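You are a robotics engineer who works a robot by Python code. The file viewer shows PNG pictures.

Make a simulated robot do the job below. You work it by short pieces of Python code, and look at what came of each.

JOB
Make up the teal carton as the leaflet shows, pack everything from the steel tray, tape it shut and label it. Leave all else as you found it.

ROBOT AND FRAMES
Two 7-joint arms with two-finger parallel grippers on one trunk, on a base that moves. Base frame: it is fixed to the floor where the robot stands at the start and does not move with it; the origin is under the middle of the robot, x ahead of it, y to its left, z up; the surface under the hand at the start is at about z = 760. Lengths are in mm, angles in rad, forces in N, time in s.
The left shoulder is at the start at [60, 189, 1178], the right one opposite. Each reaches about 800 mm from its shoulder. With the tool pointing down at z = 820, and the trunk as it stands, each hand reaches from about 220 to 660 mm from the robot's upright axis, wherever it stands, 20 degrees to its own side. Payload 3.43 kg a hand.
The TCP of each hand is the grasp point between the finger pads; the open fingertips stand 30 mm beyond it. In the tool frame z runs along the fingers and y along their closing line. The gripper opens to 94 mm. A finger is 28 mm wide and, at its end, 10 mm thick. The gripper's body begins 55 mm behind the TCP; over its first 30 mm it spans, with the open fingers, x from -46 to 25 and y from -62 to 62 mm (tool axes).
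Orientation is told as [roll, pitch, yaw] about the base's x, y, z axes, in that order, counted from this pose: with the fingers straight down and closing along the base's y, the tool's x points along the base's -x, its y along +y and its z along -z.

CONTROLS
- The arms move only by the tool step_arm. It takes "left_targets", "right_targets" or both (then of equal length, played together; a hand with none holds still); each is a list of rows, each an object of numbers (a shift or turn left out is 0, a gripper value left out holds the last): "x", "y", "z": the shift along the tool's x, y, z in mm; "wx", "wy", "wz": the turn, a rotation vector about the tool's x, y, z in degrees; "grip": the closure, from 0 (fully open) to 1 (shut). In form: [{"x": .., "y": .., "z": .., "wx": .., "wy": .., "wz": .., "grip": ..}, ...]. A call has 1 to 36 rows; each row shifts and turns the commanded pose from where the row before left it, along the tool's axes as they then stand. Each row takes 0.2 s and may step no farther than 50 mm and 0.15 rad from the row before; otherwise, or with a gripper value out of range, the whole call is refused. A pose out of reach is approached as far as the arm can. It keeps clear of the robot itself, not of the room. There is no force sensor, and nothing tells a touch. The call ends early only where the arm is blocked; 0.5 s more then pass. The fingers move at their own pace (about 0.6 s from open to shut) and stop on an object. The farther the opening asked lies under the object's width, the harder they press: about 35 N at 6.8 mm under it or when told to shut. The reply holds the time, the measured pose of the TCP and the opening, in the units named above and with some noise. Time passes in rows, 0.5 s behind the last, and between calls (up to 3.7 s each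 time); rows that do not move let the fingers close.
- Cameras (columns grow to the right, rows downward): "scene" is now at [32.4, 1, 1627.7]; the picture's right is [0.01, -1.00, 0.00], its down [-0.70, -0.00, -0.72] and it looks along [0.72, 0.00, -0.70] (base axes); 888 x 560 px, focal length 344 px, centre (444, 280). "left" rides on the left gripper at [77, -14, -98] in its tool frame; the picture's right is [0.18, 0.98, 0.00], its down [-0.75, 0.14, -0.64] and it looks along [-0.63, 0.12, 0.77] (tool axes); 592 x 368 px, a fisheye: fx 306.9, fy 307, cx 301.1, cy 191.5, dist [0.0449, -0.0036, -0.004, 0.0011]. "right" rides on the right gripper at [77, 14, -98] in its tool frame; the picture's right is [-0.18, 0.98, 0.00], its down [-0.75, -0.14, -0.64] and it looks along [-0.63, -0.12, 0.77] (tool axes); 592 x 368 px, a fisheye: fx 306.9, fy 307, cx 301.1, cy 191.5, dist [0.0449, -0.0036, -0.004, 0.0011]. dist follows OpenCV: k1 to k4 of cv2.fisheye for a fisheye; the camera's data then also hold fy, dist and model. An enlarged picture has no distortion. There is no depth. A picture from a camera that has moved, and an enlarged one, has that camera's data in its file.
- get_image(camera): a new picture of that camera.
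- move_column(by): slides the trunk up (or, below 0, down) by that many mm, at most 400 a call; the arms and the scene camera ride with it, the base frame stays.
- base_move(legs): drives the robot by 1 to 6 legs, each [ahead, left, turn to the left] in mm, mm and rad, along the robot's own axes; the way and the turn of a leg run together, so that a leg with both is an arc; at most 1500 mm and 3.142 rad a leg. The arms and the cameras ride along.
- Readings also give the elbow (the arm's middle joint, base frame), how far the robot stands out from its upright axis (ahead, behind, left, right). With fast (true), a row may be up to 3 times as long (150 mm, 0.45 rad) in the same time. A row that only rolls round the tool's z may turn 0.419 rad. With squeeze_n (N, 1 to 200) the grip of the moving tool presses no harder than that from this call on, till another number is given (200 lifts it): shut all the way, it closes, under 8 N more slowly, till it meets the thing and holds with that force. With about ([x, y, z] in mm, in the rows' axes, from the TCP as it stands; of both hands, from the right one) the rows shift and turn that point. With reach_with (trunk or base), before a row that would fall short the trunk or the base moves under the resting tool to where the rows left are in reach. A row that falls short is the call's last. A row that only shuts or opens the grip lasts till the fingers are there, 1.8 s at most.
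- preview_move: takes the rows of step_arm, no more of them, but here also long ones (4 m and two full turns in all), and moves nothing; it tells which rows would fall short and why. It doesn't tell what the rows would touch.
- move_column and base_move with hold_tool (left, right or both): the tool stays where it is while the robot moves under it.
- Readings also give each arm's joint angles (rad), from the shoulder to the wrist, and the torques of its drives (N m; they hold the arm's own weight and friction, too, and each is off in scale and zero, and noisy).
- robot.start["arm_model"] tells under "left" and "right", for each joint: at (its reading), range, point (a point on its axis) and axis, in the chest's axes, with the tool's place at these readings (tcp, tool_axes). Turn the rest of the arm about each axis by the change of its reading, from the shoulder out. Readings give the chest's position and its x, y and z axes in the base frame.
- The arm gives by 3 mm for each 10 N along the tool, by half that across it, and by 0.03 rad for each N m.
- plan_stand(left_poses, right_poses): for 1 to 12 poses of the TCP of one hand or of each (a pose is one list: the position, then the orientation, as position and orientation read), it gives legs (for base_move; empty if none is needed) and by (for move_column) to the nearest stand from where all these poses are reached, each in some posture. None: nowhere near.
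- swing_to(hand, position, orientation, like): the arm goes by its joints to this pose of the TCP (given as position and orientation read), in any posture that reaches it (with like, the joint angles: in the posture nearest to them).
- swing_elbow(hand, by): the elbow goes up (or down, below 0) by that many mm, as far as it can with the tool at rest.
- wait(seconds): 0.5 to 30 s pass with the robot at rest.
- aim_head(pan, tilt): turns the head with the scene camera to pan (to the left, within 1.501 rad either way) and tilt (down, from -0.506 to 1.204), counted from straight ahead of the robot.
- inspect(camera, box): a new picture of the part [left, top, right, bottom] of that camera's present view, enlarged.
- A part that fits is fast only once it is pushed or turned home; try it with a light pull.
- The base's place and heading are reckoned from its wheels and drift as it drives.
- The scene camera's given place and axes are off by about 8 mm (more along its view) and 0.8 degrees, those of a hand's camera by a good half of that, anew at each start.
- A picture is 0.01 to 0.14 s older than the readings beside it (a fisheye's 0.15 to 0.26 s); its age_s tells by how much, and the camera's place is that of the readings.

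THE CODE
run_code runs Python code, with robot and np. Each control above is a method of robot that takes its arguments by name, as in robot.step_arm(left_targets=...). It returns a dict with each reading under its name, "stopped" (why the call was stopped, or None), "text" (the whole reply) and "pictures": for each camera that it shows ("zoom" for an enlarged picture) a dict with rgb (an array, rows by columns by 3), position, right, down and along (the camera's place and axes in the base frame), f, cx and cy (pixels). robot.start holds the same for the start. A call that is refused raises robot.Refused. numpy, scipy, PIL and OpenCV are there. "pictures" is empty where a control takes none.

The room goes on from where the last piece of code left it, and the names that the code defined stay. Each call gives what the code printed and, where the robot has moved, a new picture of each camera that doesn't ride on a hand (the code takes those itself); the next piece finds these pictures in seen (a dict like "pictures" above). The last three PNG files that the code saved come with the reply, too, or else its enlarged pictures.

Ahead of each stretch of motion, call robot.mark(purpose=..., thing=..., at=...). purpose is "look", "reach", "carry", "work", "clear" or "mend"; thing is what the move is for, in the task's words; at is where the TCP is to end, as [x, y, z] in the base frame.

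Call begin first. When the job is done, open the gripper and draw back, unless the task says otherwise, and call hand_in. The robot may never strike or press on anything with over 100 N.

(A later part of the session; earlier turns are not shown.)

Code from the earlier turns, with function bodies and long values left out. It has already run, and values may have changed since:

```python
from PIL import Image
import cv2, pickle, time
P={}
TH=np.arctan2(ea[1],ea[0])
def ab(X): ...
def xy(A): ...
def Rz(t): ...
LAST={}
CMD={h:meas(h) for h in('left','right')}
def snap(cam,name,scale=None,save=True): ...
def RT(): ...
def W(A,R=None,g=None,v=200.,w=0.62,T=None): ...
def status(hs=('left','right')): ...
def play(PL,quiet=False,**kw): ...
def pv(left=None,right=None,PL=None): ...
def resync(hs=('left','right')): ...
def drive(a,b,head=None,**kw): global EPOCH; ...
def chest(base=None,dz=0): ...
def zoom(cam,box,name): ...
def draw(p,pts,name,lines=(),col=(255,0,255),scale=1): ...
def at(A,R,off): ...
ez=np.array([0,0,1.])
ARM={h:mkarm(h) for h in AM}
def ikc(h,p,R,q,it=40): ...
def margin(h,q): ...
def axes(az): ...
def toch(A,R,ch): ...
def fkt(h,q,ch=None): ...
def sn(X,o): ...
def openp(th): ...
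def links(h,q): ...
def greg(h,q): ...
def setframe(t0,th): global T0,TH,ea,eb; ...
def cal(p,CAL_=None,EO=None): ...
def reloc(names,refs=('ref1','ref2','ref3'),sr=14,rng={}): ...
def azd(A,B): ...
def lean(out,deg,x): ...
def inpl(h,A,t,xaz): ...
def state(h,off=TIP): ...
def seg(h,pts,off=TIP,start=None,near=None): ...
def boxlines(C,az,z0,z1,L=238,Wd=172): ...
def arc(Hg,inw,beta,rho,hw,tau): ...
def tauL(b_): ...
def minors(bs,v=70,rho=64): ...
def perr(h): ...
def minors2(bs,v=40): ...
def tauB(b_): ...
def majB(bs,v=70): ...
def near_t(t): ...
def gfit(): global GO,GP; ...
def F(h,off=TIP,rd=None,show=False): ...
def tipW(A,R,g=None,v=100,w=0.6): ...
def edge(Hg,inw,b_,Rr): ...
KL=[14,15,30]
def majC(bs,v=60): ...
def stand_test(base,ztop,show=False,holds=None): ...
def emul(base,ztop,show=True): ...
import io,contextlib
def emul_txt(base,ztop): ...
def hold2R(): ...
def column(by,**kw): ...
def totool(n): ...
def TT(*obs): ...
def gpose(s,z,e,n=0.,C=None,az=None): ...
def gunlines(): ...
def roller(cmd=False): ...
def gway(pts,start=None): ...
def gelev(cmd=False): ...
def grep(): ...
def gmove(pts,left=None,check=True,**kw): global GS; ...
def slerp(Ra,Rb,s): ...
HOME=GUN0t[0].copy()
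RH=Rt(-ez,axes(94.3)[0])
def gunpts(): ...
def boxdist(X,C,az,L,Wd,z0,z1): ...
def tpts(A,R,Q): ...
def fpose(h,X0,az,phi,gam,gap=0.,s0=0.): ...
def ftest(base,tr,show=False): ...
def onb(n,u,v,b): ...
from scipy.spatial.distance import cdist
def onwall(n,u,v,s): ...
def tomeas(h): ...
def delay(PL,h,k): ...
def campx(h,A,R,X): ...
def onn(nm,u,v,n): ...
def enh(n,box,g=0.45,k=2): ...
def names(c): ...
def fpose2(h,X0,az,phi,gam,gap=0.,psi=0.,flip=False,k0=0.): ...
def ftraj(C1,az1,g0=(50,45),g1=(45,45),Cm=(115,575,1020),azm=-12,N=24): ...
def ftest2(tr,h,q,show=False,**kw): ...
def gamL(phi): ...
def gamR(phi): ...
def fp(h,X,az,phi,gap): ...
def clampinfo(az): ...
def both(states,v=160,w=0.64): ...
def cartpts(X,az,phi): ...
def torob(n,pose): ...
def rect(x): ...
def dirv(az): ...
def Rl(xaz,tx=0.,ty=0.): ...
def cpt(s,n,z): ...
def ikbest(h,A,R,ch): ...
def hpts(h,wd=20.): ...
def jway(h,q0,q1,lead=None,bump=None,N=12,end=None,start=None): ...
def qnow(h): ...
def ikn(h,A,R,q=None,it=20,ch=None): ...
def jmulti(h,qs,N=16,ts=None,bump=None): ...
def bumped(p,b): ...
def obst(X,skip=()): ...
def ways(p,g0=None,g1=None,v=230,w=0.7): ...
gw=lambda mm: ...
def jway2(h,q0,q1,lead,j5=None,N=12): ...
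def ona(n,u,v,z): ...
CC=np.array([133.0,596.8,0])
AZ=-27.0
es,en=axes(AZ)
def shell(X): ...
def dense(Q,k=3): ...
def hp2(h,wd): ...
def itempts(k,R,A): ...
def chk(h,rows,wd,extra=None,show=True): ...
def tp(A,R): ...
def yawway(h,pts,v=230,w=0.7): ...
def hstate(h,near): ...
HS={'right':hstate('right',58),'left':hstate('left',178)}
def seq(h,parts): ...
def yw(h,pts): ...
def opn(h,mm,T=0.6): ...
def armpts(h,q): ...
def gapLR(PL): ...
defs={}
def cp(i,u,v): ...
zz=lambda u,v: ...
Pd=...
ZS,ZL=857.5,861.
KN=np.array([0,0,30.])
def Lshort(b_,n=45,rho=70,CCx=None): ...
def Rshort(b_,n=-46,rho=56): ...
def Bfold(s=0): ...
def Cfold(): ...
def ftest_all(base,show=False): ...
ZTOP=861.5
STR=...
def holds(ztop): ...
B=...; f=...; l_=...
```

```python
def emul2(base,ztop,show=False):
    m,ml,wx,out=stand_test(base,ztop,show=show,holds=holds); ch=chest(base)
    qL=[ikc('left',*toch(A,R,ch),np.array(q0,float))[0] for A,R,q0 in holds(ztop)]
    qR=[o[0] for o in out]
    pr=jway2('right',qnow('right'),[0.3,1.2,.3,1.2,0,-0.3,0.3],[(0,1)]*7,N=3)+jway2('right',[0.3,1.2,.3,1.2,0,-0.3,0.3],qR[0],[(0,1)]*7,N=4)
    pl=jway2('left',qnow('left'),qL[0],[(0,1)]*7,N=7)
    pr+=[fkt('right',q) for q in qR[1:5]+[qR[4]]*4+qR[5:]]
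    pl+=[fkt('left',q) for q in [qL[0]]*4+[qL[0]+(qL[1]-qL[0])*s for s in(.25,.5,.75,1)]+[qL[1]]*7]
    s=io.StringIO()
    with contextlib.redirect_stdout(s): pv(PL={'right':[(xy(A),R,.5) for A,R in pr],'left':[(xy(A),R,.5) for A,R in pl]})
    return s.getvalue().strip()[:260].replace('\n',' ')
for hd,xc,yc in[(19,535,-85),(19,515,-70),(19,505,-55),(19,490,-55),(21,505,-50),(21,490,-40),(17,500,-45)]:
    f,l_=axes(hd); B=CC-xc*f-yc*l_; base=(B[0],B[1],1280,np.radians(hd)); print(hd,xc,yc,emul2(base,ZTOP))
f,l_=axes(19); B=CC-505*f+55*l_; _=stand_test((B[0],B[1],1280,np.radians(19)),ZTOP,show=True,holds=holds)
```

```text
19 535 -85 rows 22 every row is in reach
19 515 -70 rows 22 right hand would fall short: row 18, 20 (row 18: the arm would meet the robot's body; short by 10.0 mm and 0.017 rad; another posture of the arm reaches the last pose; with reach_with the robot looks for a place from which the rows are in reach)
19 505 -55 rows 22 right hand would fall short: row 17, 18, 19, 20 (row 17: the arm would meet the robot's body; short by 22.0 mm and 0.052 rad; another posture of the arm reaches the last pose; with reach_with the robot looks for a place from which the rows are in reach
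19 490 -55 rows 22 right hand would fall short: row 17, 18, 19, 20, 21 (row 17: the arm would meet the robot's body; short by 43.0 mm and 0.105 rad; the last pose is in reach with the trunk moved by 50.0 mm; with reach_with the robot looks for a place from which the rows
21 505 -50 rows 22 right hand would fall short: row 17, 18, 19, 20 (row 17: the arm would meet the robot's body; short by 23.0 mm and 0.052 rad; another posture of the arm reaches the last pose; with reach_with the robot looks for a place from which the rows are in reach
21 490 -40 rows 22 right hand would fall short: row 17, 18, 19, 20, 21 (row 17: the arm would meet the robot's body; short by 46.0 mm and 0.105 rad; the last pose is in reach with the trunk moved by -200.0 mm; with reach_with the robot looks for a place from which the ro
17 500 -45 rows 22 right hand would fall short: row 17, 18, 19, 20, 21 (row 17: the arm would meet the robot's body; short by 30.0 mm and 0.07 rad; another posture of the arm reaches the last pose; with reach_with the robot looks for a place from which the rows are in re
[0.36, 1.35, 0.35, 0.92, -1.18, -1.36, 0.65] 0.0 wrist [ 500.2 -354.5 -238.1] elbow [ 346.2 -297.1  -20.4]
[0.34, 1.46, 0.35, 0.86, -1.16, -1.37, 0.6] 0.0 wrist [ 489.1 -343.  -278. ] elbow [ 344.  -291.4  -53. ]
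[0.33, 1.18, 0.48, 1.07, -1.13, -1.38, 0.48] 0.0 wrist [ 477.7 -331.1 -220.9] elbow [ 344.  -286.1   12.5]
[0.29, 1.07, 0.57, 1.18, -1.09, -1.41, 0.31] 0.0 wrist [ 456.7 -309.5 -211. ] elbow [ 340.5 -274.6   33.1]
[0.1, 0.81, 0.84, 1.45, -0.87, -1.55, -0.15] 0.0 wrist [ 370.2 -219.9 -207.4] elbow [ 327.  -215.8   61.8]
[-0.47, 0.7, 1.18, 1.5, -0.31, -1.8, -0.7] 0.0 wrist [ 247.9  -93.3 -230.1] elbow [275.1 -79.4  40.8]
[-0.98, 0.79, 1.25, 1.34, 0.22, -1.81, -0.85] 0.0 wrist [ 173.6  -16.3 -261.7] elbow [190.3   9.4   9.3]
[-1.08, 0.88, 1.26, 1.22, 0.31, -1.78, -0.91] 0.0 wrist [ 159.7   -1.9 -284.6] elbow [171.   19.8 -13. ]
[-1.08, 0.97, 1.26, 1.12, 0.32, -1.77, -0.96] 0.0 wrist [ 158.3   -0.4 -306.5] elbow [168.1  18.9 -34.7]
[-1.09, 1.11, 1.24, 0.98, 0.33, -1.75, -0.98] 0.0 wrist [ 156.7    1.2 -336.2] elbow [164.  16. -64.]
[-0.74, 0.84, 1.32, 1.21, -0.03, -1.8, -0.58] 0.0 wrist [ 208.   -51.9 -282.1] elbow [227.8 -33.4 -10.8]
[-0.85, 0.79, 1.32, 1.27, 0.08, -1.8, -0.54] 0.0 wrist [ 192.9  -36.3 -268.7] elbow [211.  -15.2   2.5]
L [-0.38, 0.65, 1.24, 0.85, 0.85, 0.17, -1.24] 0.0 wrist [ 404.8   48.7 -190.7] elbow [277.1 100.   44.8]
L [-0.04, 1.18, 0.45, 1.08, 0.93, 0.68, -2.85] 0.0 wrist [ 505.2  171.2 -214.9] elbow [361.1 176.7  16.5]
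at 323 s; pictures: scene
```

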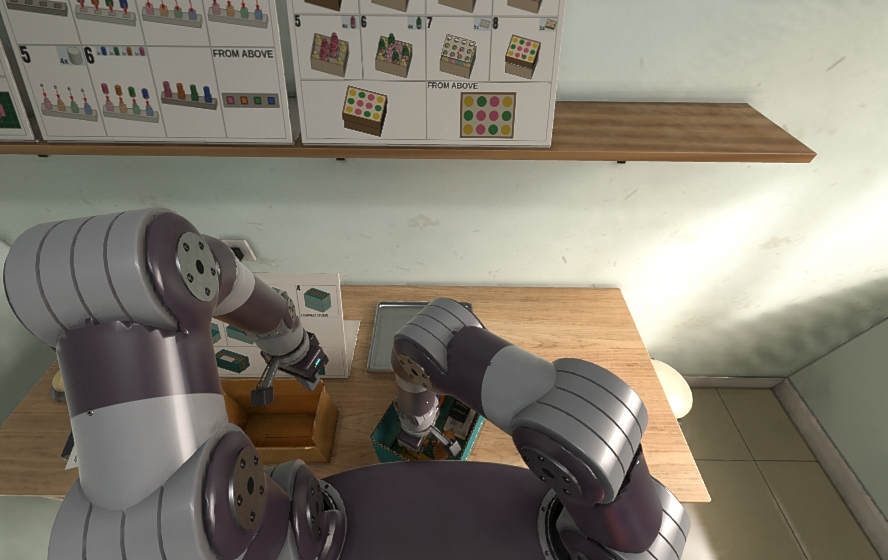

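```python
def Lshort(b_,n=46,rho=70):
    Hn=CC-120.3*es+n*en+ZS*ez; R=Rl(AZ+90,3,float(np.interp(b_,[0,60,92],[0,4,2.5]))); X=arc(Hn,es,b_,rho,0,0)+1.0*np.sin(np.radians(b_))*ez
    yv=(RT().T@R)[:,1]; yv=yv*np.sign(yv@es)
    return tp(X+47*yv,R),R
def Rshort(b_,n=-46,rho=56):
    ty=float(np.interp(b_,[-10,40,100],[-3,2,6]))
    Hf=CC+120.3*es+n*en+ZS*ez; R=Rl(AZ+270,float(np.interp(b_,[0,50,100],[8,6,4])),ty); X=arc(Hf,-es,b_,rho,10,-ty)
    return tp(X,R),R
for hd,xc,yc in[(21,528,-30),(21,528,-50),(24,528,-30),(24,528,-50),(24,534,-40),(27,528,-30),(27,528,-50),(24,528,-10)]:
    f,l_=axes(hd); B=CC-xc*f-yc*l_; bed=np.array([-560,190,0])-B
    for zc in(1280,1250):
        base=(B[0],B[1],zc,np.radians(hd)); m,ml,wx,_=stand_test(base,ZTOP,holds=holds)
        print(hd,xc,yc,zc,B[:2].round(0),'tape',round(m,2),np.round(ml,2).tolist(),'bed',int(bed@f),int(bed@l_),ftest_all(base),emul2(base,ZTOP)[:150])
print(ARM['left']['rg'].round(2).tolist())
```

```text
21 528 -30 1280 [-371.  436.] tape 0.3 [0.55, 0.19] bed -264 -161 {'Ls': 0.2, 'LC': 0.58, 'Rs': 0.38, 'RB': 0.57, 'gun': 0.59} rows 22 right hand would fall short: row 20 (row 20: the arm would meet the robot's body; short by 8.0 mm and 0.0 rad; another posture of the arm reac
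21 528 -30 1250 [-371.  436.] tape 0.32 [0.61, 0.19] bed -264 -161 {'Ls': 0.2, 'LC': 0.56, 'Rs': 0.37, 'RB': 0.47, 'gun': 0.57} rows 22 right hand would fall short: row 18 (row 18: the arm would meet the robot's body; short by 20.0 mm and 0.052 rad; another posture of the arm r
21 528 -50 1280 [-378.  454.] tape 0.27 [0.57, 0.21] bed -264 -181 {'Ls': 0.16, 'LC': 0.59, 'Rs': 0.38, 'RB': 0.56, 'gun': 0.55} rows 22 every row is in reach
21 528 -50 1250 [-378.  454.] tape 0.28 [0.66, 0.2] bed -264 -181 {'Ls': 0.16, 'LC': 0.57, 'Rs': 0.37, 'RB': 0.45, 'gun': 0.53} rows 22 every row is in reach
24 528 -30 1280 [-362.  409.] tape 0.31 [0.57, 0.14] bed -270 -119 {'Ls': 0.18, 'LC': 0.54, 'Rs': 0.41, 'RB': 0.59, 'gun': 0.66} rows 22 right hand would fall short: row 20 (row 20: the arm would meet the robot's body; short by 8.0 mm and 0.0 rad; another posture of the arm reac
24 528 -30 1250 [-362.  409.] tape 0.33 [0.65, 0.14] bed -270 -119 {'Ls': 0.18, 'LC': 0.52, 'Rs': 0.39, 'RB': 0.48, 'gun': 0.63} rows 22 every row is in reach
24 528 -50 1280 [-370.  428.] tape 0.28 [0.58, 0.16] bed -270 -139 {'Ls': 0.13, 'LC': 0.55, 'Rs': 0.41, 'RB': 0.57, 'gun': 0.62} rows 22 right hand would fall short: row 20 (row 20: the arm would meet the robot's body; short by 5.0 mm and 0.0 rad; another posture of the arm reac
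24 528 -50 1250 [-370.  428.] tape 0.31 [0.7, 0.15] bed -270 -139 {'Ls': 0.14, 'LC': 0.53, 'Rs': 0.39, 'RB': 0.47, 'gun': 0.6} rows 22 every row is in reach
24 534 -40 1280 [-371.  416.] tape 0.31 [0.59, 0.13] bed -264 -129 {'Ls': 0.12, 'LC': 0.54, 'Rs': 0.38, 'RB': 0.58, 'gun': 0.62} rows 22 every row is in reach
24 534 -40 1250 [-371.  416.] tape 0.33 [0.72, 0.13] bed -264 -129 {'Ls': 0.13, 'LC': 0.51, 'Rs': 0.37, 'RB': 0.48, 'gun': 0.6} rows 22 every row is in reach
27 528 -30 1280 [-351.  384.] tape 0.33 [0.59, 0.09] bed -274 -77 {'Ls': 0.15, 'LC': 0.51, 'Rs': 0.43, 'RB': 0.61, 'gun': 0.72} rows 22 right hand would fall short: row 20 (row 20: the arm would meet the robot's body; short by 10.0 mm and 0.0 rad; another posture of the arm rea
27 528 -30 1250 [-351.  384.] tape 0.35 [0.69, 0.09] bed -274 -77 {'Ls': 0.16, 'LC': 0.49, 'Rs': 0.42, 'RB': 0.5, 'gun': 0.7} rows 22 right hand would fall short: row 18 (row 18: the arm would meet the robot's body; short by 10.0 mm and 0.017 rad; another posture of the arm r
27 528 -50 1280 [-360.  402.] tape 0.3 [0.6, 0.1] bed -274 -97 {'Ls': 0.11, 'LC': 0.52, 'Rs': 0.43, 'RB': 0.59, 'gun': 0.69} rows 22 right hand would fall short: row 20 (row 20: the arm would meet the robot's body; short by 6.0 mm and 0.0 rad; another posture of the arm reac
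27 528 -50 1250 [-360.  402.] tape 0.32 [0.71, 0.1] bed -274 -97 {'Ls': 0.12, 'LC': 0.49, 'Rs': 0.42, 'RB': 0.48, 'gun': 0.66} rows 22 right hand would fall short: row 20 (row 20: the arm would meet the robot's body; short by 6.0 mm and 0.0 rad; another posture of the arm reac
24 528 -10 1280 [-353.  391.] tape 0.34 [0.56, 0.13] bed -270 -99 {'Ls': 0.21, 'LC': 0.53, 'Rs': 0.4, 'RB': 0.61, 'gun': 0.69} rows 22 right hand would fall short: row 20 (row 20: the arm would meet the robot's body; short by 30.0 mm and 0.017 rad; another posture of the arm r
24 528 -10 1250 [-353.  391.] tape 0.36 [0.61, 0.12] bed -270 -99 {'Ls': 0.21, 'LC': 0.51, 'Rs': 0.39, 'RB': 0.5, 'gun': 0.67} rows 22 right hand would fall short: row 18, 19 (row 18: the arm would meet the robot's body; short by 20.0 mm and 0.052 rad; another posture of the a
[[-2.25, 2.25], [-0.31, 2.71], [-0.45, 1.66], [0.03, 2.57], [-2.86, 2.86], [-2.01, 0.96], [-3.0, 3.0]]
at 323 s; pictures: scene
```

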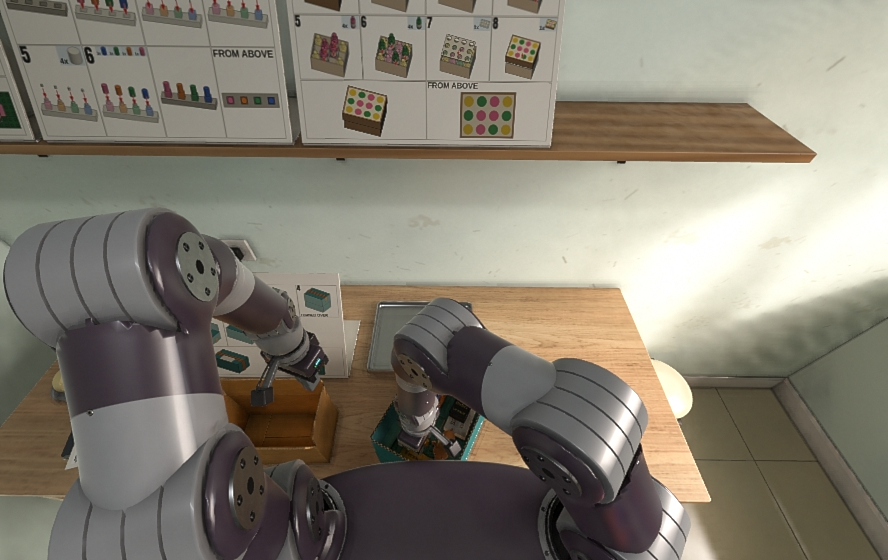

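```python
def foot(B,hd,z=0):
    f,l_=axes(hd); return [xy(B*[1,1,0]+i*f+j*l_+z*ez) for i,j in((250,260),(250,-260),(-242,-260),(-242,260),(250,260))]
f,l_=axes(22); Bn=CC-533*f+55*l_; print(Bn)
bed=lambda z:[xy([-560,-600,z]),xy([-560,190,z]),xy([-1200,190,z])]
draw(cal(P['s6']),[],'bedv',[foot(Bn,22,0),foot(Bn,22,300),bed(0),bed(520)],scale=1.5)
print(robot.start['text'][:1500]); print(robot.start['stands out'])
```

```text
[-381.8  448.1    0. ]
t: 0.0
left_position: [485.4, 264.6, 955.3]
left_orientation: [0.001, 0.001, 0.003]
left_grip_width: 93.8
left_joint angles: [0.176, 0.653, 0.321, 1.557, 0.0, 0.611, -0.176]
left_joint torques: [-0.41, -14.71, -8.5, -3.48, 0.05, -0.08, 0.04]
left_elbow: [303.2, 232.4, 1364.0]
right_position: [308.1, -164.8, 943.6]
right_orientation: [-0.001, 0.001, 0.0]
right_grip_width: 94.1
right_joint angles: [-0.094, 0.279, 0.532, 2.217, 0.0, 0.112, 0.094]
right_joint torques: [-0.65, -7.41, -6.53, -1.58, 0.06, 0.07, -0.04]
right_elbow: [243.1, -170.2, 1415.3]
trunk travel left (down, up): [-750.0, 240.0]
robot x, y, heading: [3.4, -0.1, -0.0]
stands out: [534.0, 230.0, 327.0, 260.0]
chest position: [2.2, 0.6, 1177.1]
chest axes: [[1.0, 0.0, -0.0017], [0.0, 1.0, -0.0003], [0.0017, 0.0003, 1.0]]
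head pan, tilt: [0.005, 0.768]
[534.0, 230.0, 327.0, 260.0]
at 323 s; pictures: bedv.png
```

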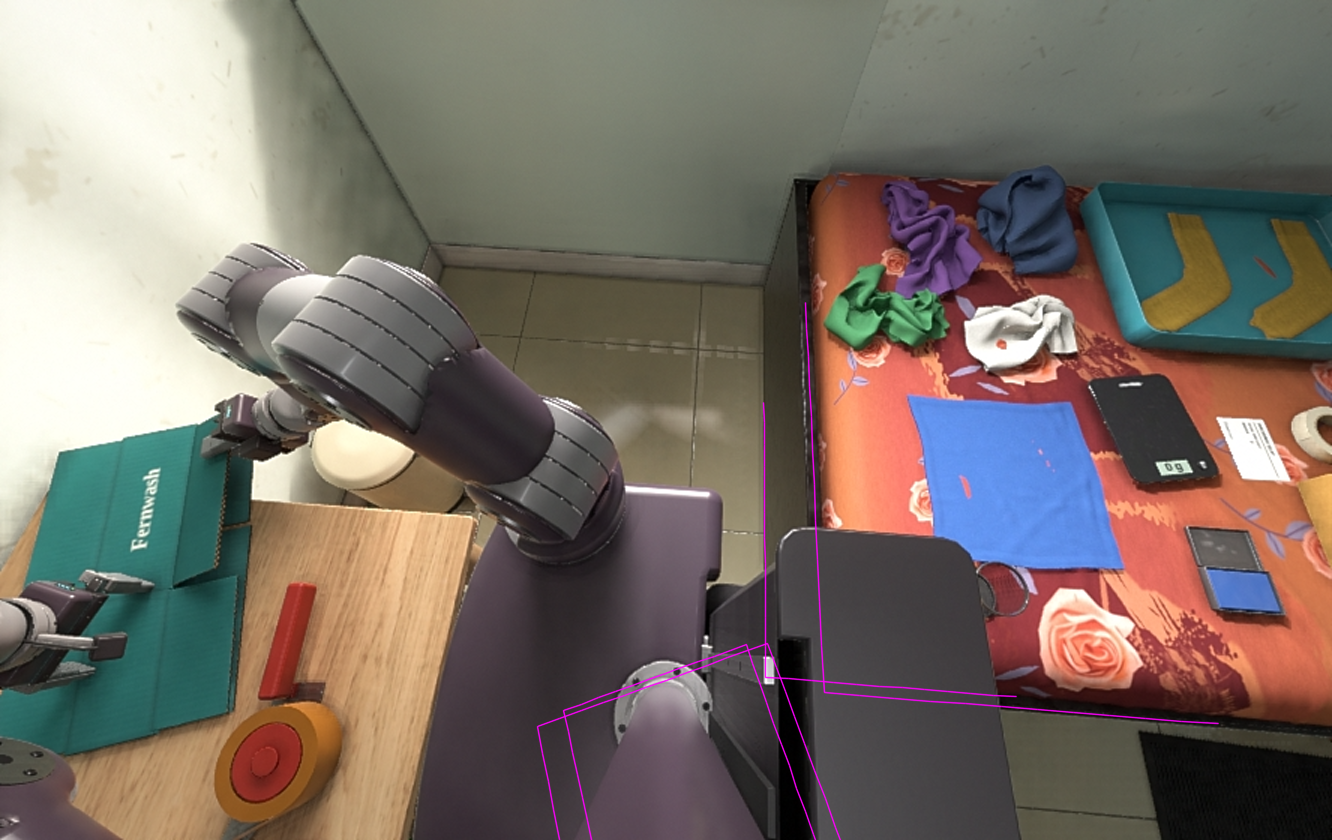

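```python
robot.mark(purpose='clear',thing='toy duck in the teal carton',at=[float(v) for v in CMD['right'][0]+[0,0,68]])
Pd2=Pd+3*es-[0,0,1]
play({'right':seq('right',[(yw('right',[(Pd2,243,0,0,1,12),(Pd2,243,0,0,gw(35),2)])+[W(None,None,T=0.5)],0.0)])})
column(68)
for h,nr in(('left',160),('right',243)): HS[h]=hstate(h,nr)
print(HS)
snap('right','r73',save=False); snap('right','r73')
```

```text
R [106.4 637.1 827.1] err [0.7 0.6 0.6] rot [ 0.   0.1 -0. ] w 34.9 q [-0.86, 0.63, 0.95, 1.46, 0.0, 0.1, -0.24] tq [-0.63, -9.74, -7.13, -1.55, 0.01, 0.07, 0.04]
None chest [-159.   588.7 1271.8] [-844.0, 146.0]
L [ 150.6  849.1 1096.8] err [ 0.6  4.1 -1.2] rot [-0.2  0.2  0.1] w 0.0 q [0.27, -0.05, 0.71, 2.05, 0.0, 0.43, -0.63] tq [-0.55, -8.45, -6.93, -2.55, 0.07, 0.0, 0.01]
R [105.5 637.2 895. ] err [-0.2  0.7  0.5] rot [ 0.   0.1 -0. ] w 34.9 q [-0.86, 0.62, 0.95, 1.47, 0.0, 0.1, -0.24] tq [-0.54, -9.91, -7.16, -1.36, 0.09, 0.17, -0.07]
{'right': array([105.7, 636.5, 864.5, 243. ,   0. ,   0. ,   0.6]), 'left': array([ 150.,  845., 1068.,  160.,    0.,    0.,    1.])}
at 325 s; pictures: scene, r73.png
```

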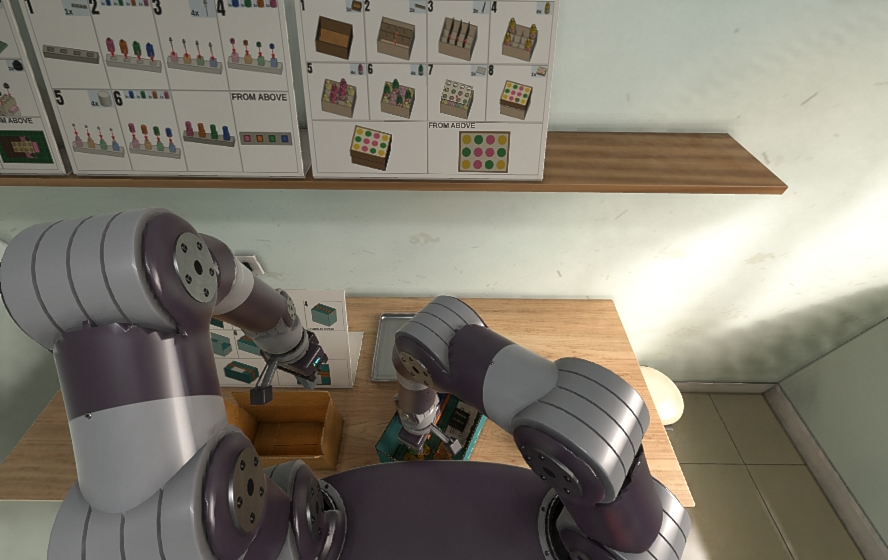

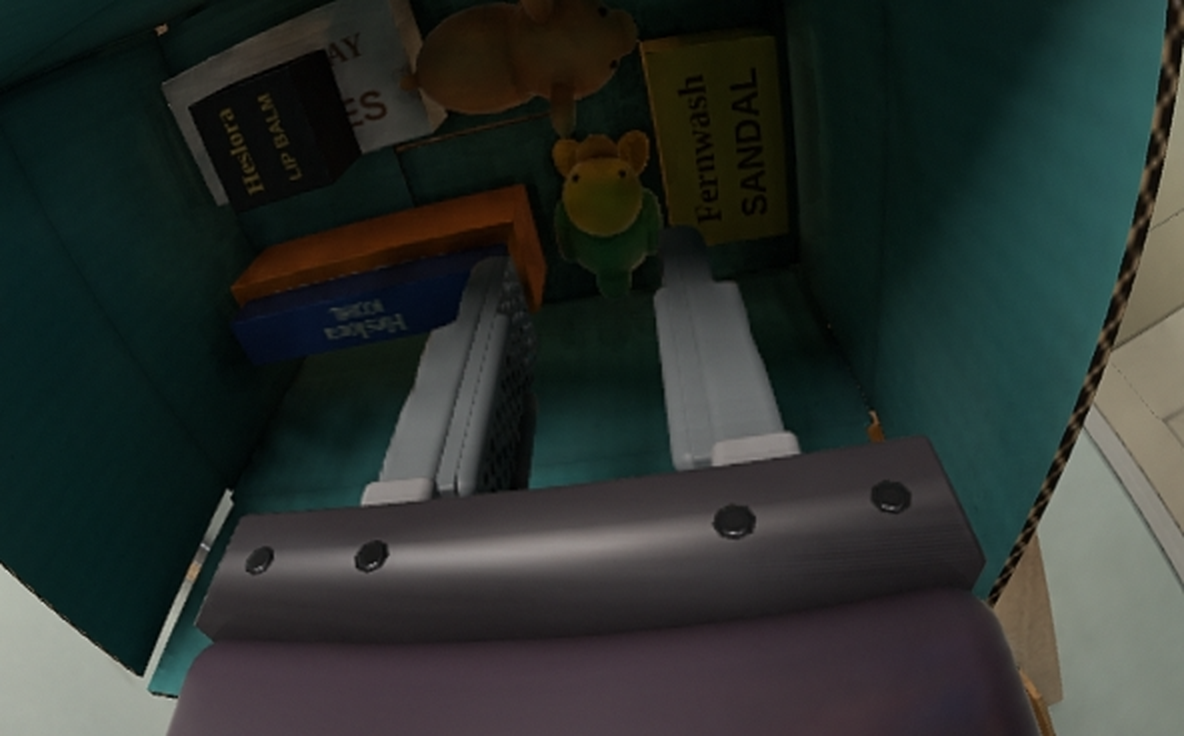

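```python
BN=np.array([-381.8,448.1,0]); HDN=22.
B0=ab([*LAST['robot x, y, heading'][:2],0]); hd0=np.degrees(LAST['robot x, y, heading'][2]-TH); print(B0,hd0)
def pre(A): return B0+Rz(np.radians(hd0-HDN))@(np.array(A,float)-BN)
pl_=pre(cpt(-88,46,985)); pr_=pre(cpt(146,-46,980)); print(pl_,pr_)
HS0={h:HS[h].copy() for h in HS}
dy=hd0-HDN
rr=seq('right',[(yw('right',[([106,636,985],243,0,0,gw(35),200),([200,560,992],238,2,0,0.85,230),(pr_,243+dy,8,-3,1,230)]),0.3)])
ll=seq('left',[(yw('left',[([290,740,1030],100,0,0,0.5,230),(pl_,AZ+90+dy,3,0,0,230)]),0.3)])
PL=delay({'left':ll,'right':rr},'left',2)
chk('right',PL['right'],35); chk('left',PL['left'],94); print(gapLR(PL)); pv(PL=PL)
for h in PL:
    q=qnow(h); o=[]
    for p,R,g in PL[h][::2]:
        q=ikn(h,ab(p),R,q,10); X=np.vstack([tpts(ab(p),R,hp2(h,94))]); o.append((obst(X,skip=('teal',)),obst(armpts(h,q),skip=('teal',))))
    print(h,o)
```

```text
[-156.8  586.3    0. ] 0.15680618510693597
[353.1 629.3 985. ] [437.8 392.6 980. ]
right shell [19, 41, 46, 58, 68, 60, 42, 40, 46, 78, 118, 157, 187, 199, 199, 199, 199, 199, 199]
  j5 [0.0, 0.0, 0.0, 0.0, 0.0, 0.0, 0.1, 0.1, 0.1, 0.1, 0.1, 0.1, 0.1, 0.1, 0.1, 0.1, 0.1, 0.1, 0.1]
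  j6 [0.12, 0.17, 0.24, 0.3, 0.31, 0.32, 0.34, 0.37, 0.41, 0.45, 0.51, 0.57, 0.64, 0.67, 0.67, 0.67, 0.66, 0.66, 0.66] j7 [-0.25, -0.83]
left shell [145, 145, 143, 138, 131, 125, 120, 115, 110, 106, 101, 95, 89, 83, 77, 72, 66, 61, 60]
  j5 [-0.0, -0.0, -0.0, -0.0, -0.0, -0.0, -0.0, -0.0, -0.0, -0.0, 0.0, 0.0, 0.0, 0.0, 0.0, 0.1, 0.1, 0.1, 0.1]
  j6 [0.42, 0.41, 0.41, 0.41, 0.42, 0.43, 0.45, 0.47, 0.5, 0.53, 0.55, 0.56, 0.58, 0.6, 0.62, 0.65, 0.68, 0.72, 0.73] j7 [-0.61, -2.18]
[98, 94, 91, 93, 98, 112, 129, 146, 157, 168, 184, 194, 207, 203, 182, 162, 143, 127, 120]
rows 19 every row is in reach
left [((133, 'brown'), (240, 'shelf')), ((131, 'brown'), (234, 'shelf')), ((122, 'brown'), (202, 'shelf')), ((112, 'shelf'), (170, 'shelf')), ((81, 'shelf'), (140, 'shelf')), ((60, 'shelf'), (119, 'shelf')), ((60, 'shelf'), (114, 'shelf')), ((67, 'shelf'), (109, 'shelf')), ((78, 'shelf'), (103, 'shelf')), ((85, 'shelf'), (101, 'shelf'))]
right [((117, 'table'), (276, 'brown')), ((174, 'brown'), (311, 'shelf')), ((199, 'tray'), (270, 'shelf')), ((152, 'shelf'), (212, 'shelf')), ((105, 'shelf'), (162, 'shelf')), ((82, 'shelf'), (118, 'shelf')), ((85, 'shelf'), (95, 'shelf')), ((85, 'shelf'), (90, 'shelf')), ((85, 'shelf'), (90, 'shelf')), ((85, 'shelf'), (90, 'shelf'))]
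at 325 s; pictures: scene
```

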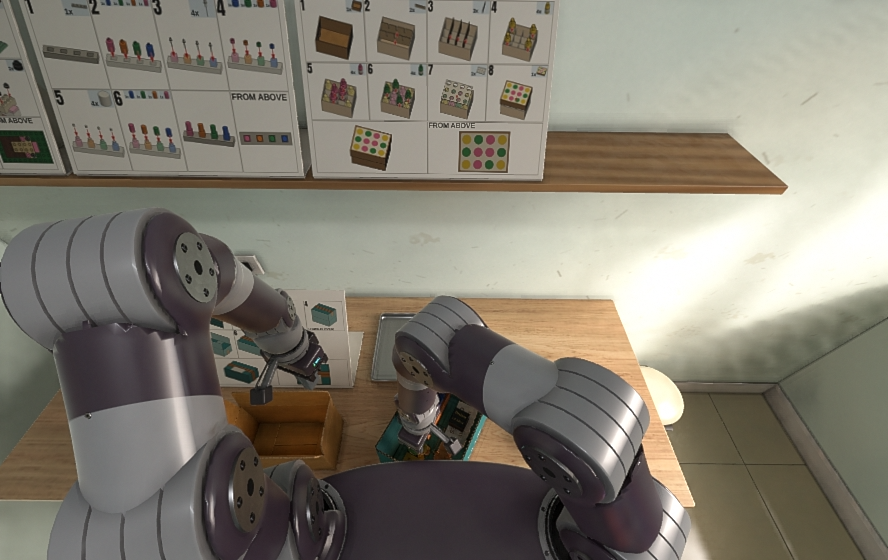

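```python
HS['left']=HS0['left'].copy()
ll=seq('left',[(yw('left',[([250,740,1005],100,0,0,0.5,230),(pl_,AZ+90+dy,3,0,0,230)]),0.3)])
PL=delay({'left':ll,'right':rr},'left',2); g_=gapLR(PL); print(min(g_),chk('left',PL['left'],94,show=False)); pv(PL=PL)
if min(g_)>50:
    robot.mark(purpose='reach',thing='short top flaps of the teal carton',at=[float(v) for v in xy(Rshort(-10)[0])])
    play(PL)
    r=drive(BN[0],BN[1],TH+np.radians(HDN)); status()
    snap('left','l74',save=False); snap('left','l74'); snap('right','r74'); zoom('scene',[370,240,590,400],'z74')
```

```text
91 60
rows 19 every row is in reach
L [ 354.7  632.9 1014.3] err [ 0.4  2.6 -0.7] rot [0.1 0.1 0.1] w 92.1 q [-0.29, 0.79, 0.46, 1.16, 0.06, 0.76, -2.18] tq [-0.61, -16.47, -9.12, -4.09, 0.07, -0.07, 0.03]
R [ 433.9  391.3 1009.4] err [ 0.3  0.3 -0.3] rot [ 0.1  0.1 -0.2] w 0.2 q [0.04, 0.86, 0.48, 0.99, 0.1, 0.67, -0.83] tq [-0.68, -13.62, -10.06, -4.16, 0.04, -0.21, 0.04]
None base [-382.1  449.2    0. ] [-101.3, -50.9, 0.615] out [635.0, 238.0, 270.0, 266.0]
L [  80.1  683.2 1013.6] err [0. 0. 0.] rot [0. 0. 0.] w 92.1 q [-0.29, 0.79, 0.46, 1.16, 0.06, 0.76, -2.18] tq [-0.21, -16.5, -8.93, -3.79, 0.11, -0.14, 0.01]
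R [ 242.5  484.3 1009.2] err [0. 0. 0.] rot [0. 0. 0.] w 0.2 q [0.04, 0.86, 0.48, 0.99, 0.1, 0.67, -0.83] tq [-0.58, -13.43, -10.08, -4.25, 0.07, -0.16, -0.02]
at 333 s; pictures: scene, l74.png, r74.png, z74.png
```

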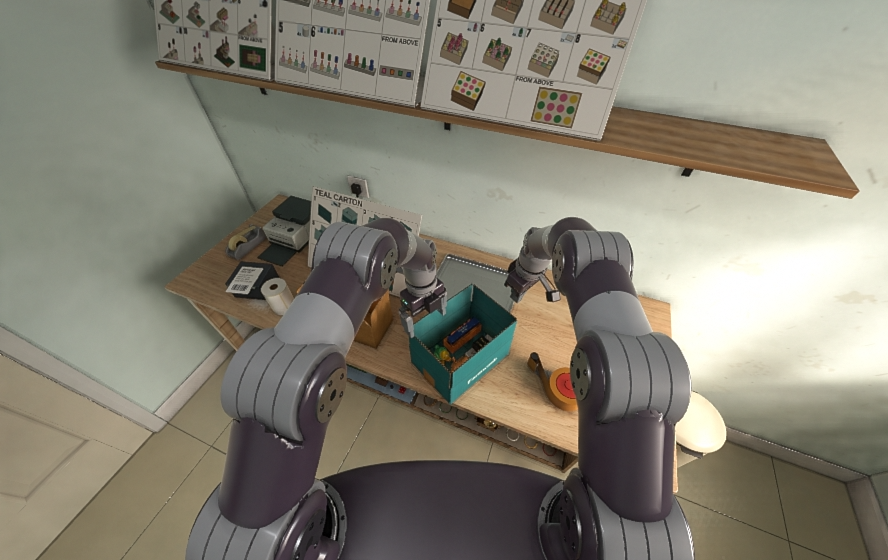

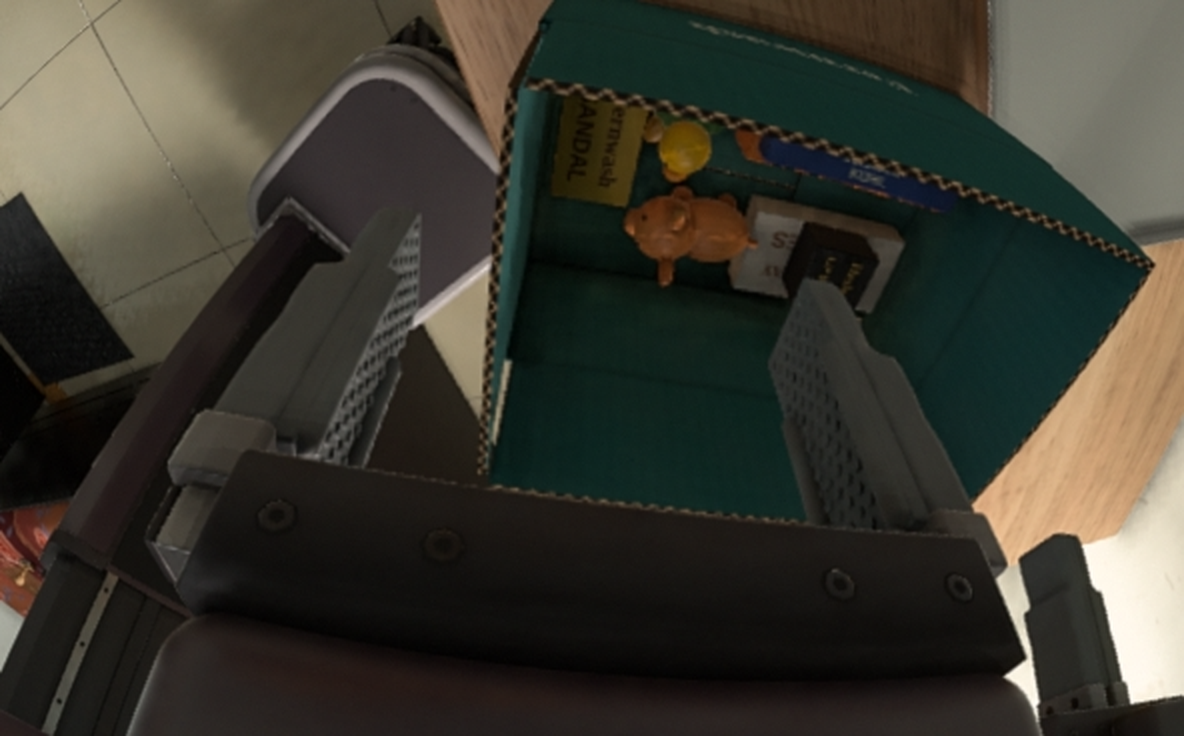

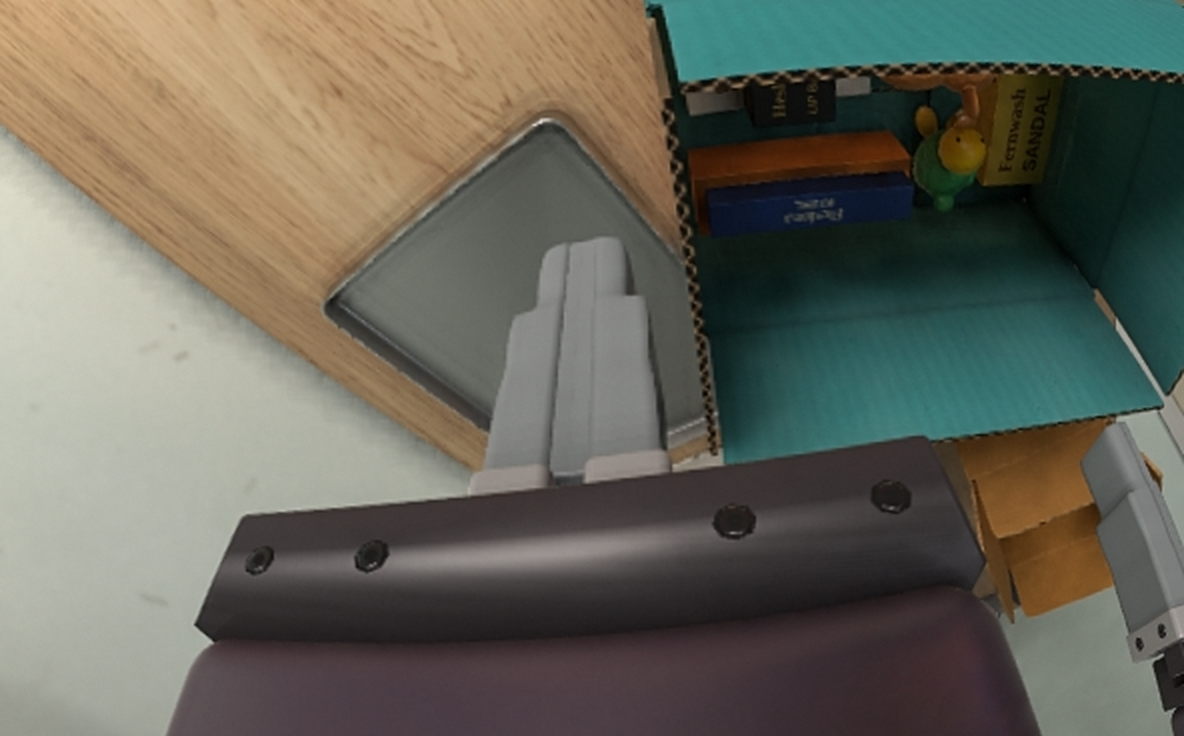

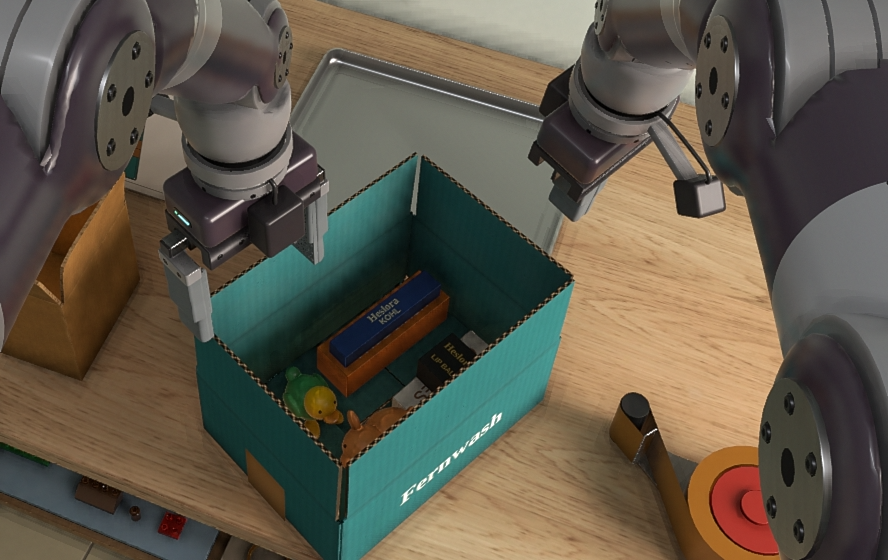

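```python
zoom('scene',[480,285,600,430],'w75'); zoom('scene',[400,330,520,430],'w76'); reloc(['w75','w76','z74'],sr=18); resync()
zoom('scene',[395,275,530,410],'z75')
print(ab([*LAST['robot x, y, heading'][:2],0]),np.degrees(LAST['robot x, y, heading'][2]-TH))
bl=boxlines(CC,AZ,761,861,241,172)+boxlines(CC,AZ,947,947,241,172)
draw(cal(P['z75']),[],'a',bl,scale=1.5); draw(cal(P['l74']),[],'b',bl,scale=2); draw(cal(P['r74']),[],'c',bl,scale=2)
```

```text
96 shift [ 1.4 -1.3 -2.9] res 0.14 at [170.6 548.2]
74 shift [0.  0.2 0.1] res 0.18 at [184.  569.3]
[-383.3  448.8    0. ] 21.629961475431937
at 333 s; pictures: a.png, b.png, c.png
```

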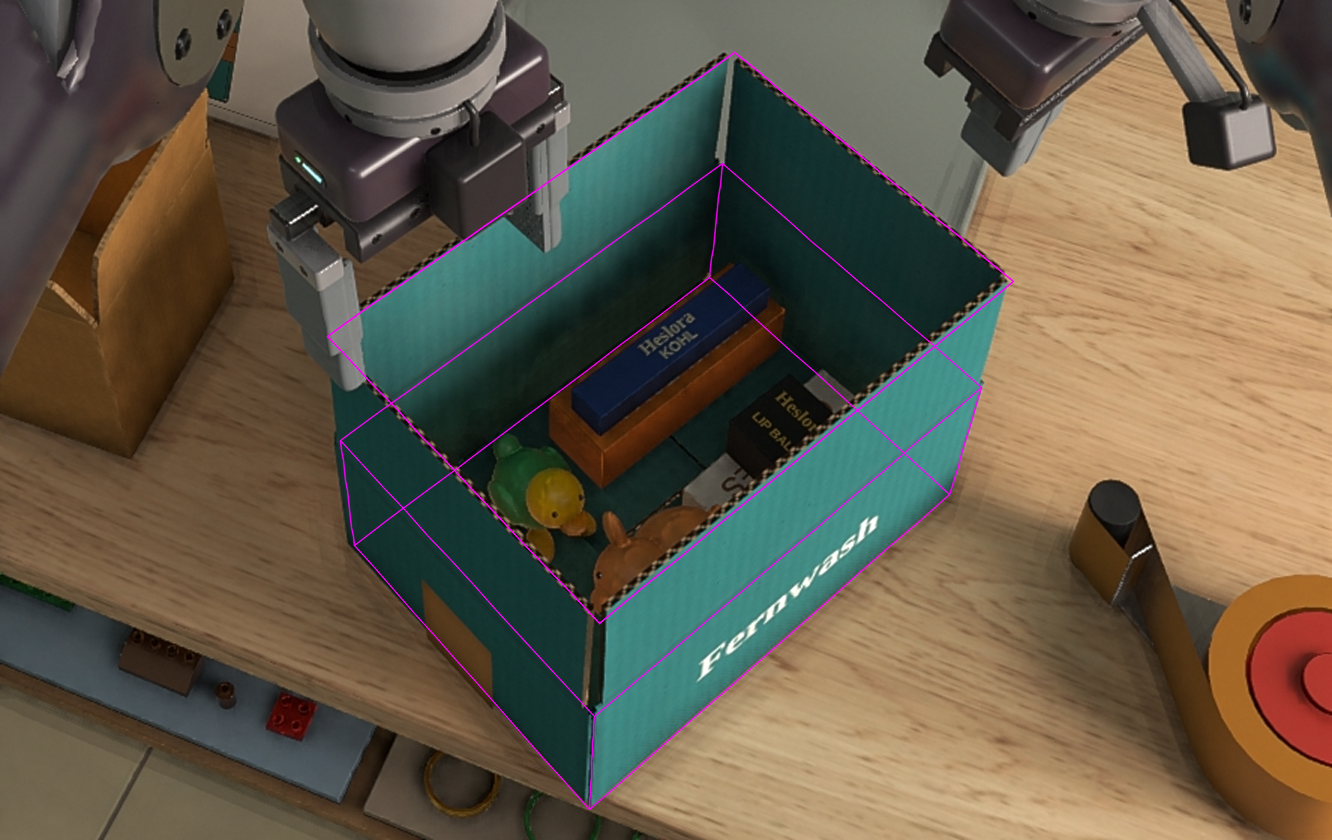

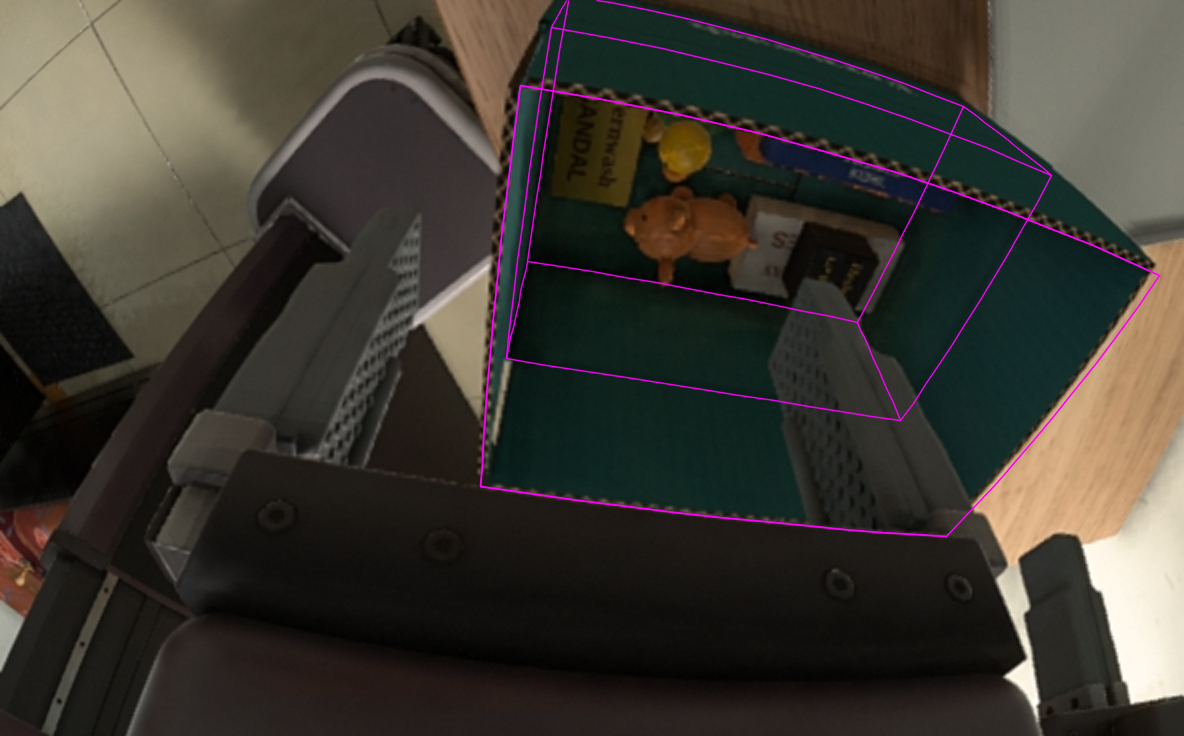

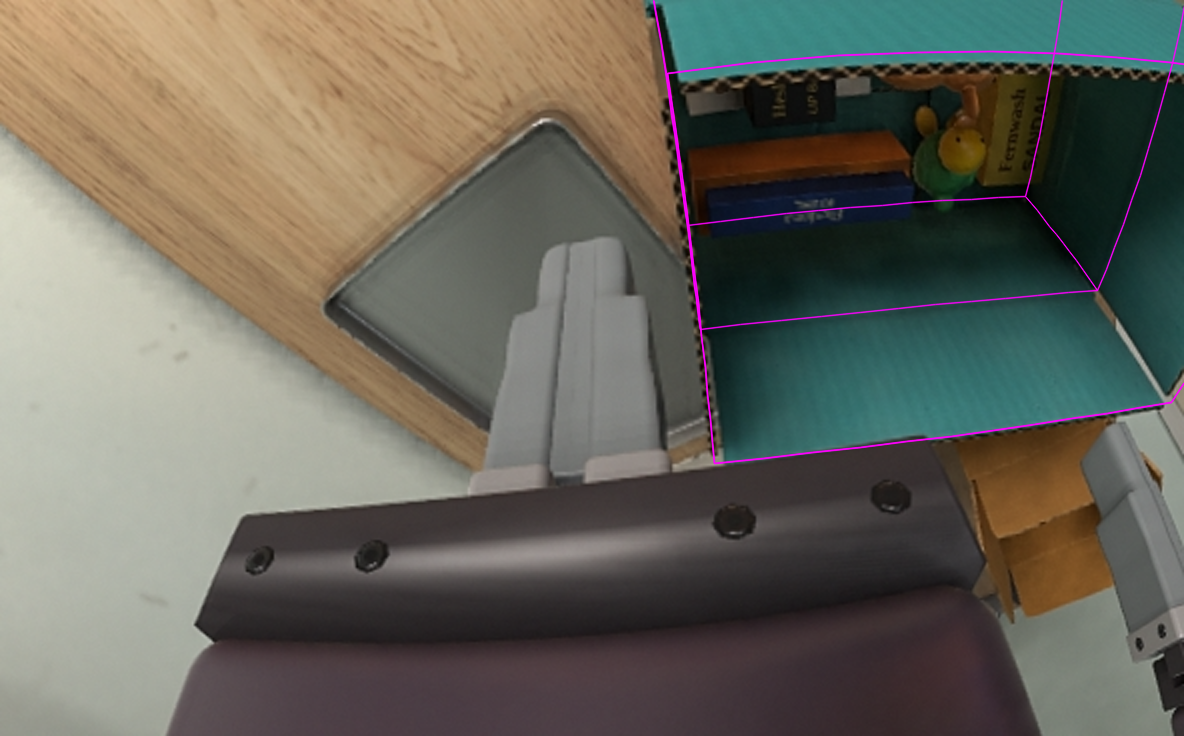

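```python
zoom('right',[305,0,385,80],'c1'); zoom('left',[230,15,300,85],'c2'); zoom('scene',[440,375,470,405],'c3'); zoom('scene',[498,305,528,335],'c4'); zoom('scene',[458,275,488,305],'c5'); zoom('left',[540,105,592,157],'c6')
ims=[cv2.resize((255*(P[n]['rgb']/255.)**0.7).astype(np.uint8),(440,440)) for n in('c1','c2','c3','c4','c5','c6')]
print([P[n]['rgb'].shape for n in('c1','c2','c3','c4','c5','c6')])
Image.fromarray(np.vstack([np.hstack(ims[:3]),np.hstack(ims[3:])])).save('a.png'); 
import os
for n in('c1','c2','c3','c4','c5','c6'): os.remove(n+'.png')
```

```text
[(592, 592, 3), (592, 592, 3), (560, 888, 3), (560, 888, 3), (560, 888, 3), (592, 592, 3)]
at 333 s; pictures: a.png
```

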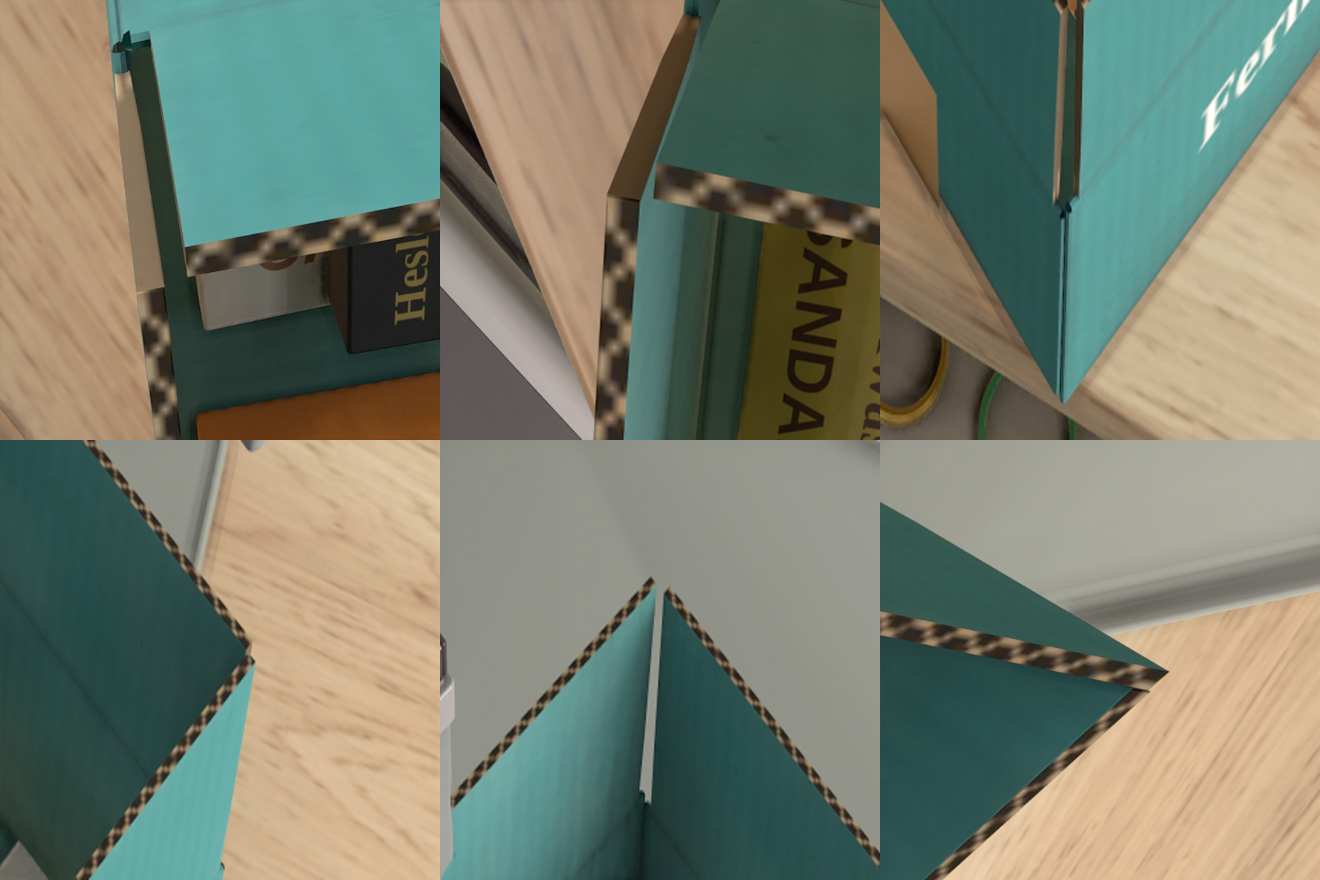

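```python
def Lshort(b_,n=46,rho=None):
    rho=rho or float(np.interp(b_,[0,60,90,101],[69,70,72,73]))
    Hn=CC-120.3*es+n*en+ZS*ez; R=Rl(AZ+90,3,float(np.interp(b_,[0,60,95],[0,3,1]))); X=arc(Hn,es,b_,rho,0,0)+10*max(0,-np.cos(np.radians(b_)))*ez
    yv=(RT().T@R)[:,1]; yv=yv*np.sign(yv@es)
    return tp(X+47*yv,R),R
def Rshort(b_,n=-46,rho=54):
    ty=float(np.interp(b_,[-10,40,100],[-3,3,8]))
    Hf=CC+120.3*es+n*en+ZS*ez; R=Rl(AZ+270,float(np.interp(b_,[0,50,100],[7,6,5])),ty); X=arc(Hf,-es,b_,float(np.interp(b_,[0,50,90],[66,60,rho])),10,-ty)
    return tp(X,R),R
BB=[(-7,-10),(0,0),(10,12),(22,28),(35,46),(48,63),(60,77),(70,85),(82,93),(92,98),(101,101)]
qL=qnow('left'); qR=qnow('right')
for bl_,br_ in BB:
    (A,R),(A2,R2)=Lshort(bl_),Rshort(br_); qL=ikn('left',A,R,qL); qR=ikn('right',A2,R2,qR)
    XL=tpts(A,R,hp2('left',94)); XR=tpts(A2,R2,hp2('right',0)); SL=np.array([sn(x,CC) for x in XL]); SR=np.array([sn(x,CC) for x in XR])
    fl=lambda S:np.abs(S[S[:,2]<952,1]).max()
    print(bl_,br_,'gap',round(cdist(XL,XR).min()),'arms',round(cdist(armpts('left',qL),armpts('right',qR)).min()),'nmax',round(fl(SL)),round(fl(SR)),'Ltips',sn(tpts(A,R,np.array([[0,47,30.]]))[0],CC).round(0),sn(tpts(A,R,np.array([[0,-47,30.]]))[0],CC).round(0),'R',sn(tpts(A2,R2,KN[None])[0],CC).round(0),'j6',qL[5].round(2),qR[5].round(2))
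Lw=[W(*Lshort(b_),g=0,v=70) for b_,_ in BB]; Rw=[W(*Rshort(b_),g=1,v=70) for _,b_ in BB]; pv(Lw,Rw)
```

```text
-7 -10 gap 114 arms 249 nmax 61 63 Ltips [-36.  46. 926.] [-130.   46.  926.] R [143. -46. 920.] j6 0.67 0.6
0 0 gap 99 arms 239 nmax 61 63 Ltips [-28.  46. 926.] [-122.   46.  926.] R [132. -46. 924.] j6 0.68 0.59
10 12 gap 81 arms 225 nmax 61 62 Ltips [-16.  46. 927.] [-110.   46.  926.] R [118. -46. 923.] j6 0.7 0.58
22 28 gap 63 arms 207 nmax 61 62 Ltips [ -2.  46. 924.] [-96.  46. 922.] R [100. -46. 918.] j6 0.72 0.58
35 46 gap 55 arms 190 nmax 61 62 Ltips [ 12.  46. 918.] [-82.  46. 915.] R [ 83. -46. 906.] j6 0.74 0.57
48 63 gap 41 arms 179 nmax 61 65 Ltips [ 24.  46. 909.] [-70.  46. 905.] R [ 72. -46. 890.] j6 0.75 0.57
60 77 gap 35 arms 174 nmax 63 79 Ltips [ 33.  46. 899.] [-61.  46. 894.] R [ 67. -46. 875.] j6 0.77 0.57
70 85 gap 33 arms 169 nmax 63 79 Ltips [ 39.  46. 887.] [-54.  46. 883.] R [ 66. -46. 866.] j6 0.81 0.58
82 93 gap 31 arms 165 nmax 64 80 Ltips [ 44.  46. 872.] [-50.  46. 869.] R [ 66. -46. 857.] j6 0.86 0.59
92 98 gap 30 arms 163 nmax 75 80 Ltips [ 46.  46. 859.] [-48.  46. 857.] R [ 67. -46. 852.] j6 0.9 0.6
101 101 gap 30 arms 163 nmax 76 135 Ltips [ 46.  46. 849.] [-48.  46. 847.] R [ 67. -46. 849.] j6 0.91 0.6
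rows 15 every row is in reach
at 333 s; pictures: scene
```

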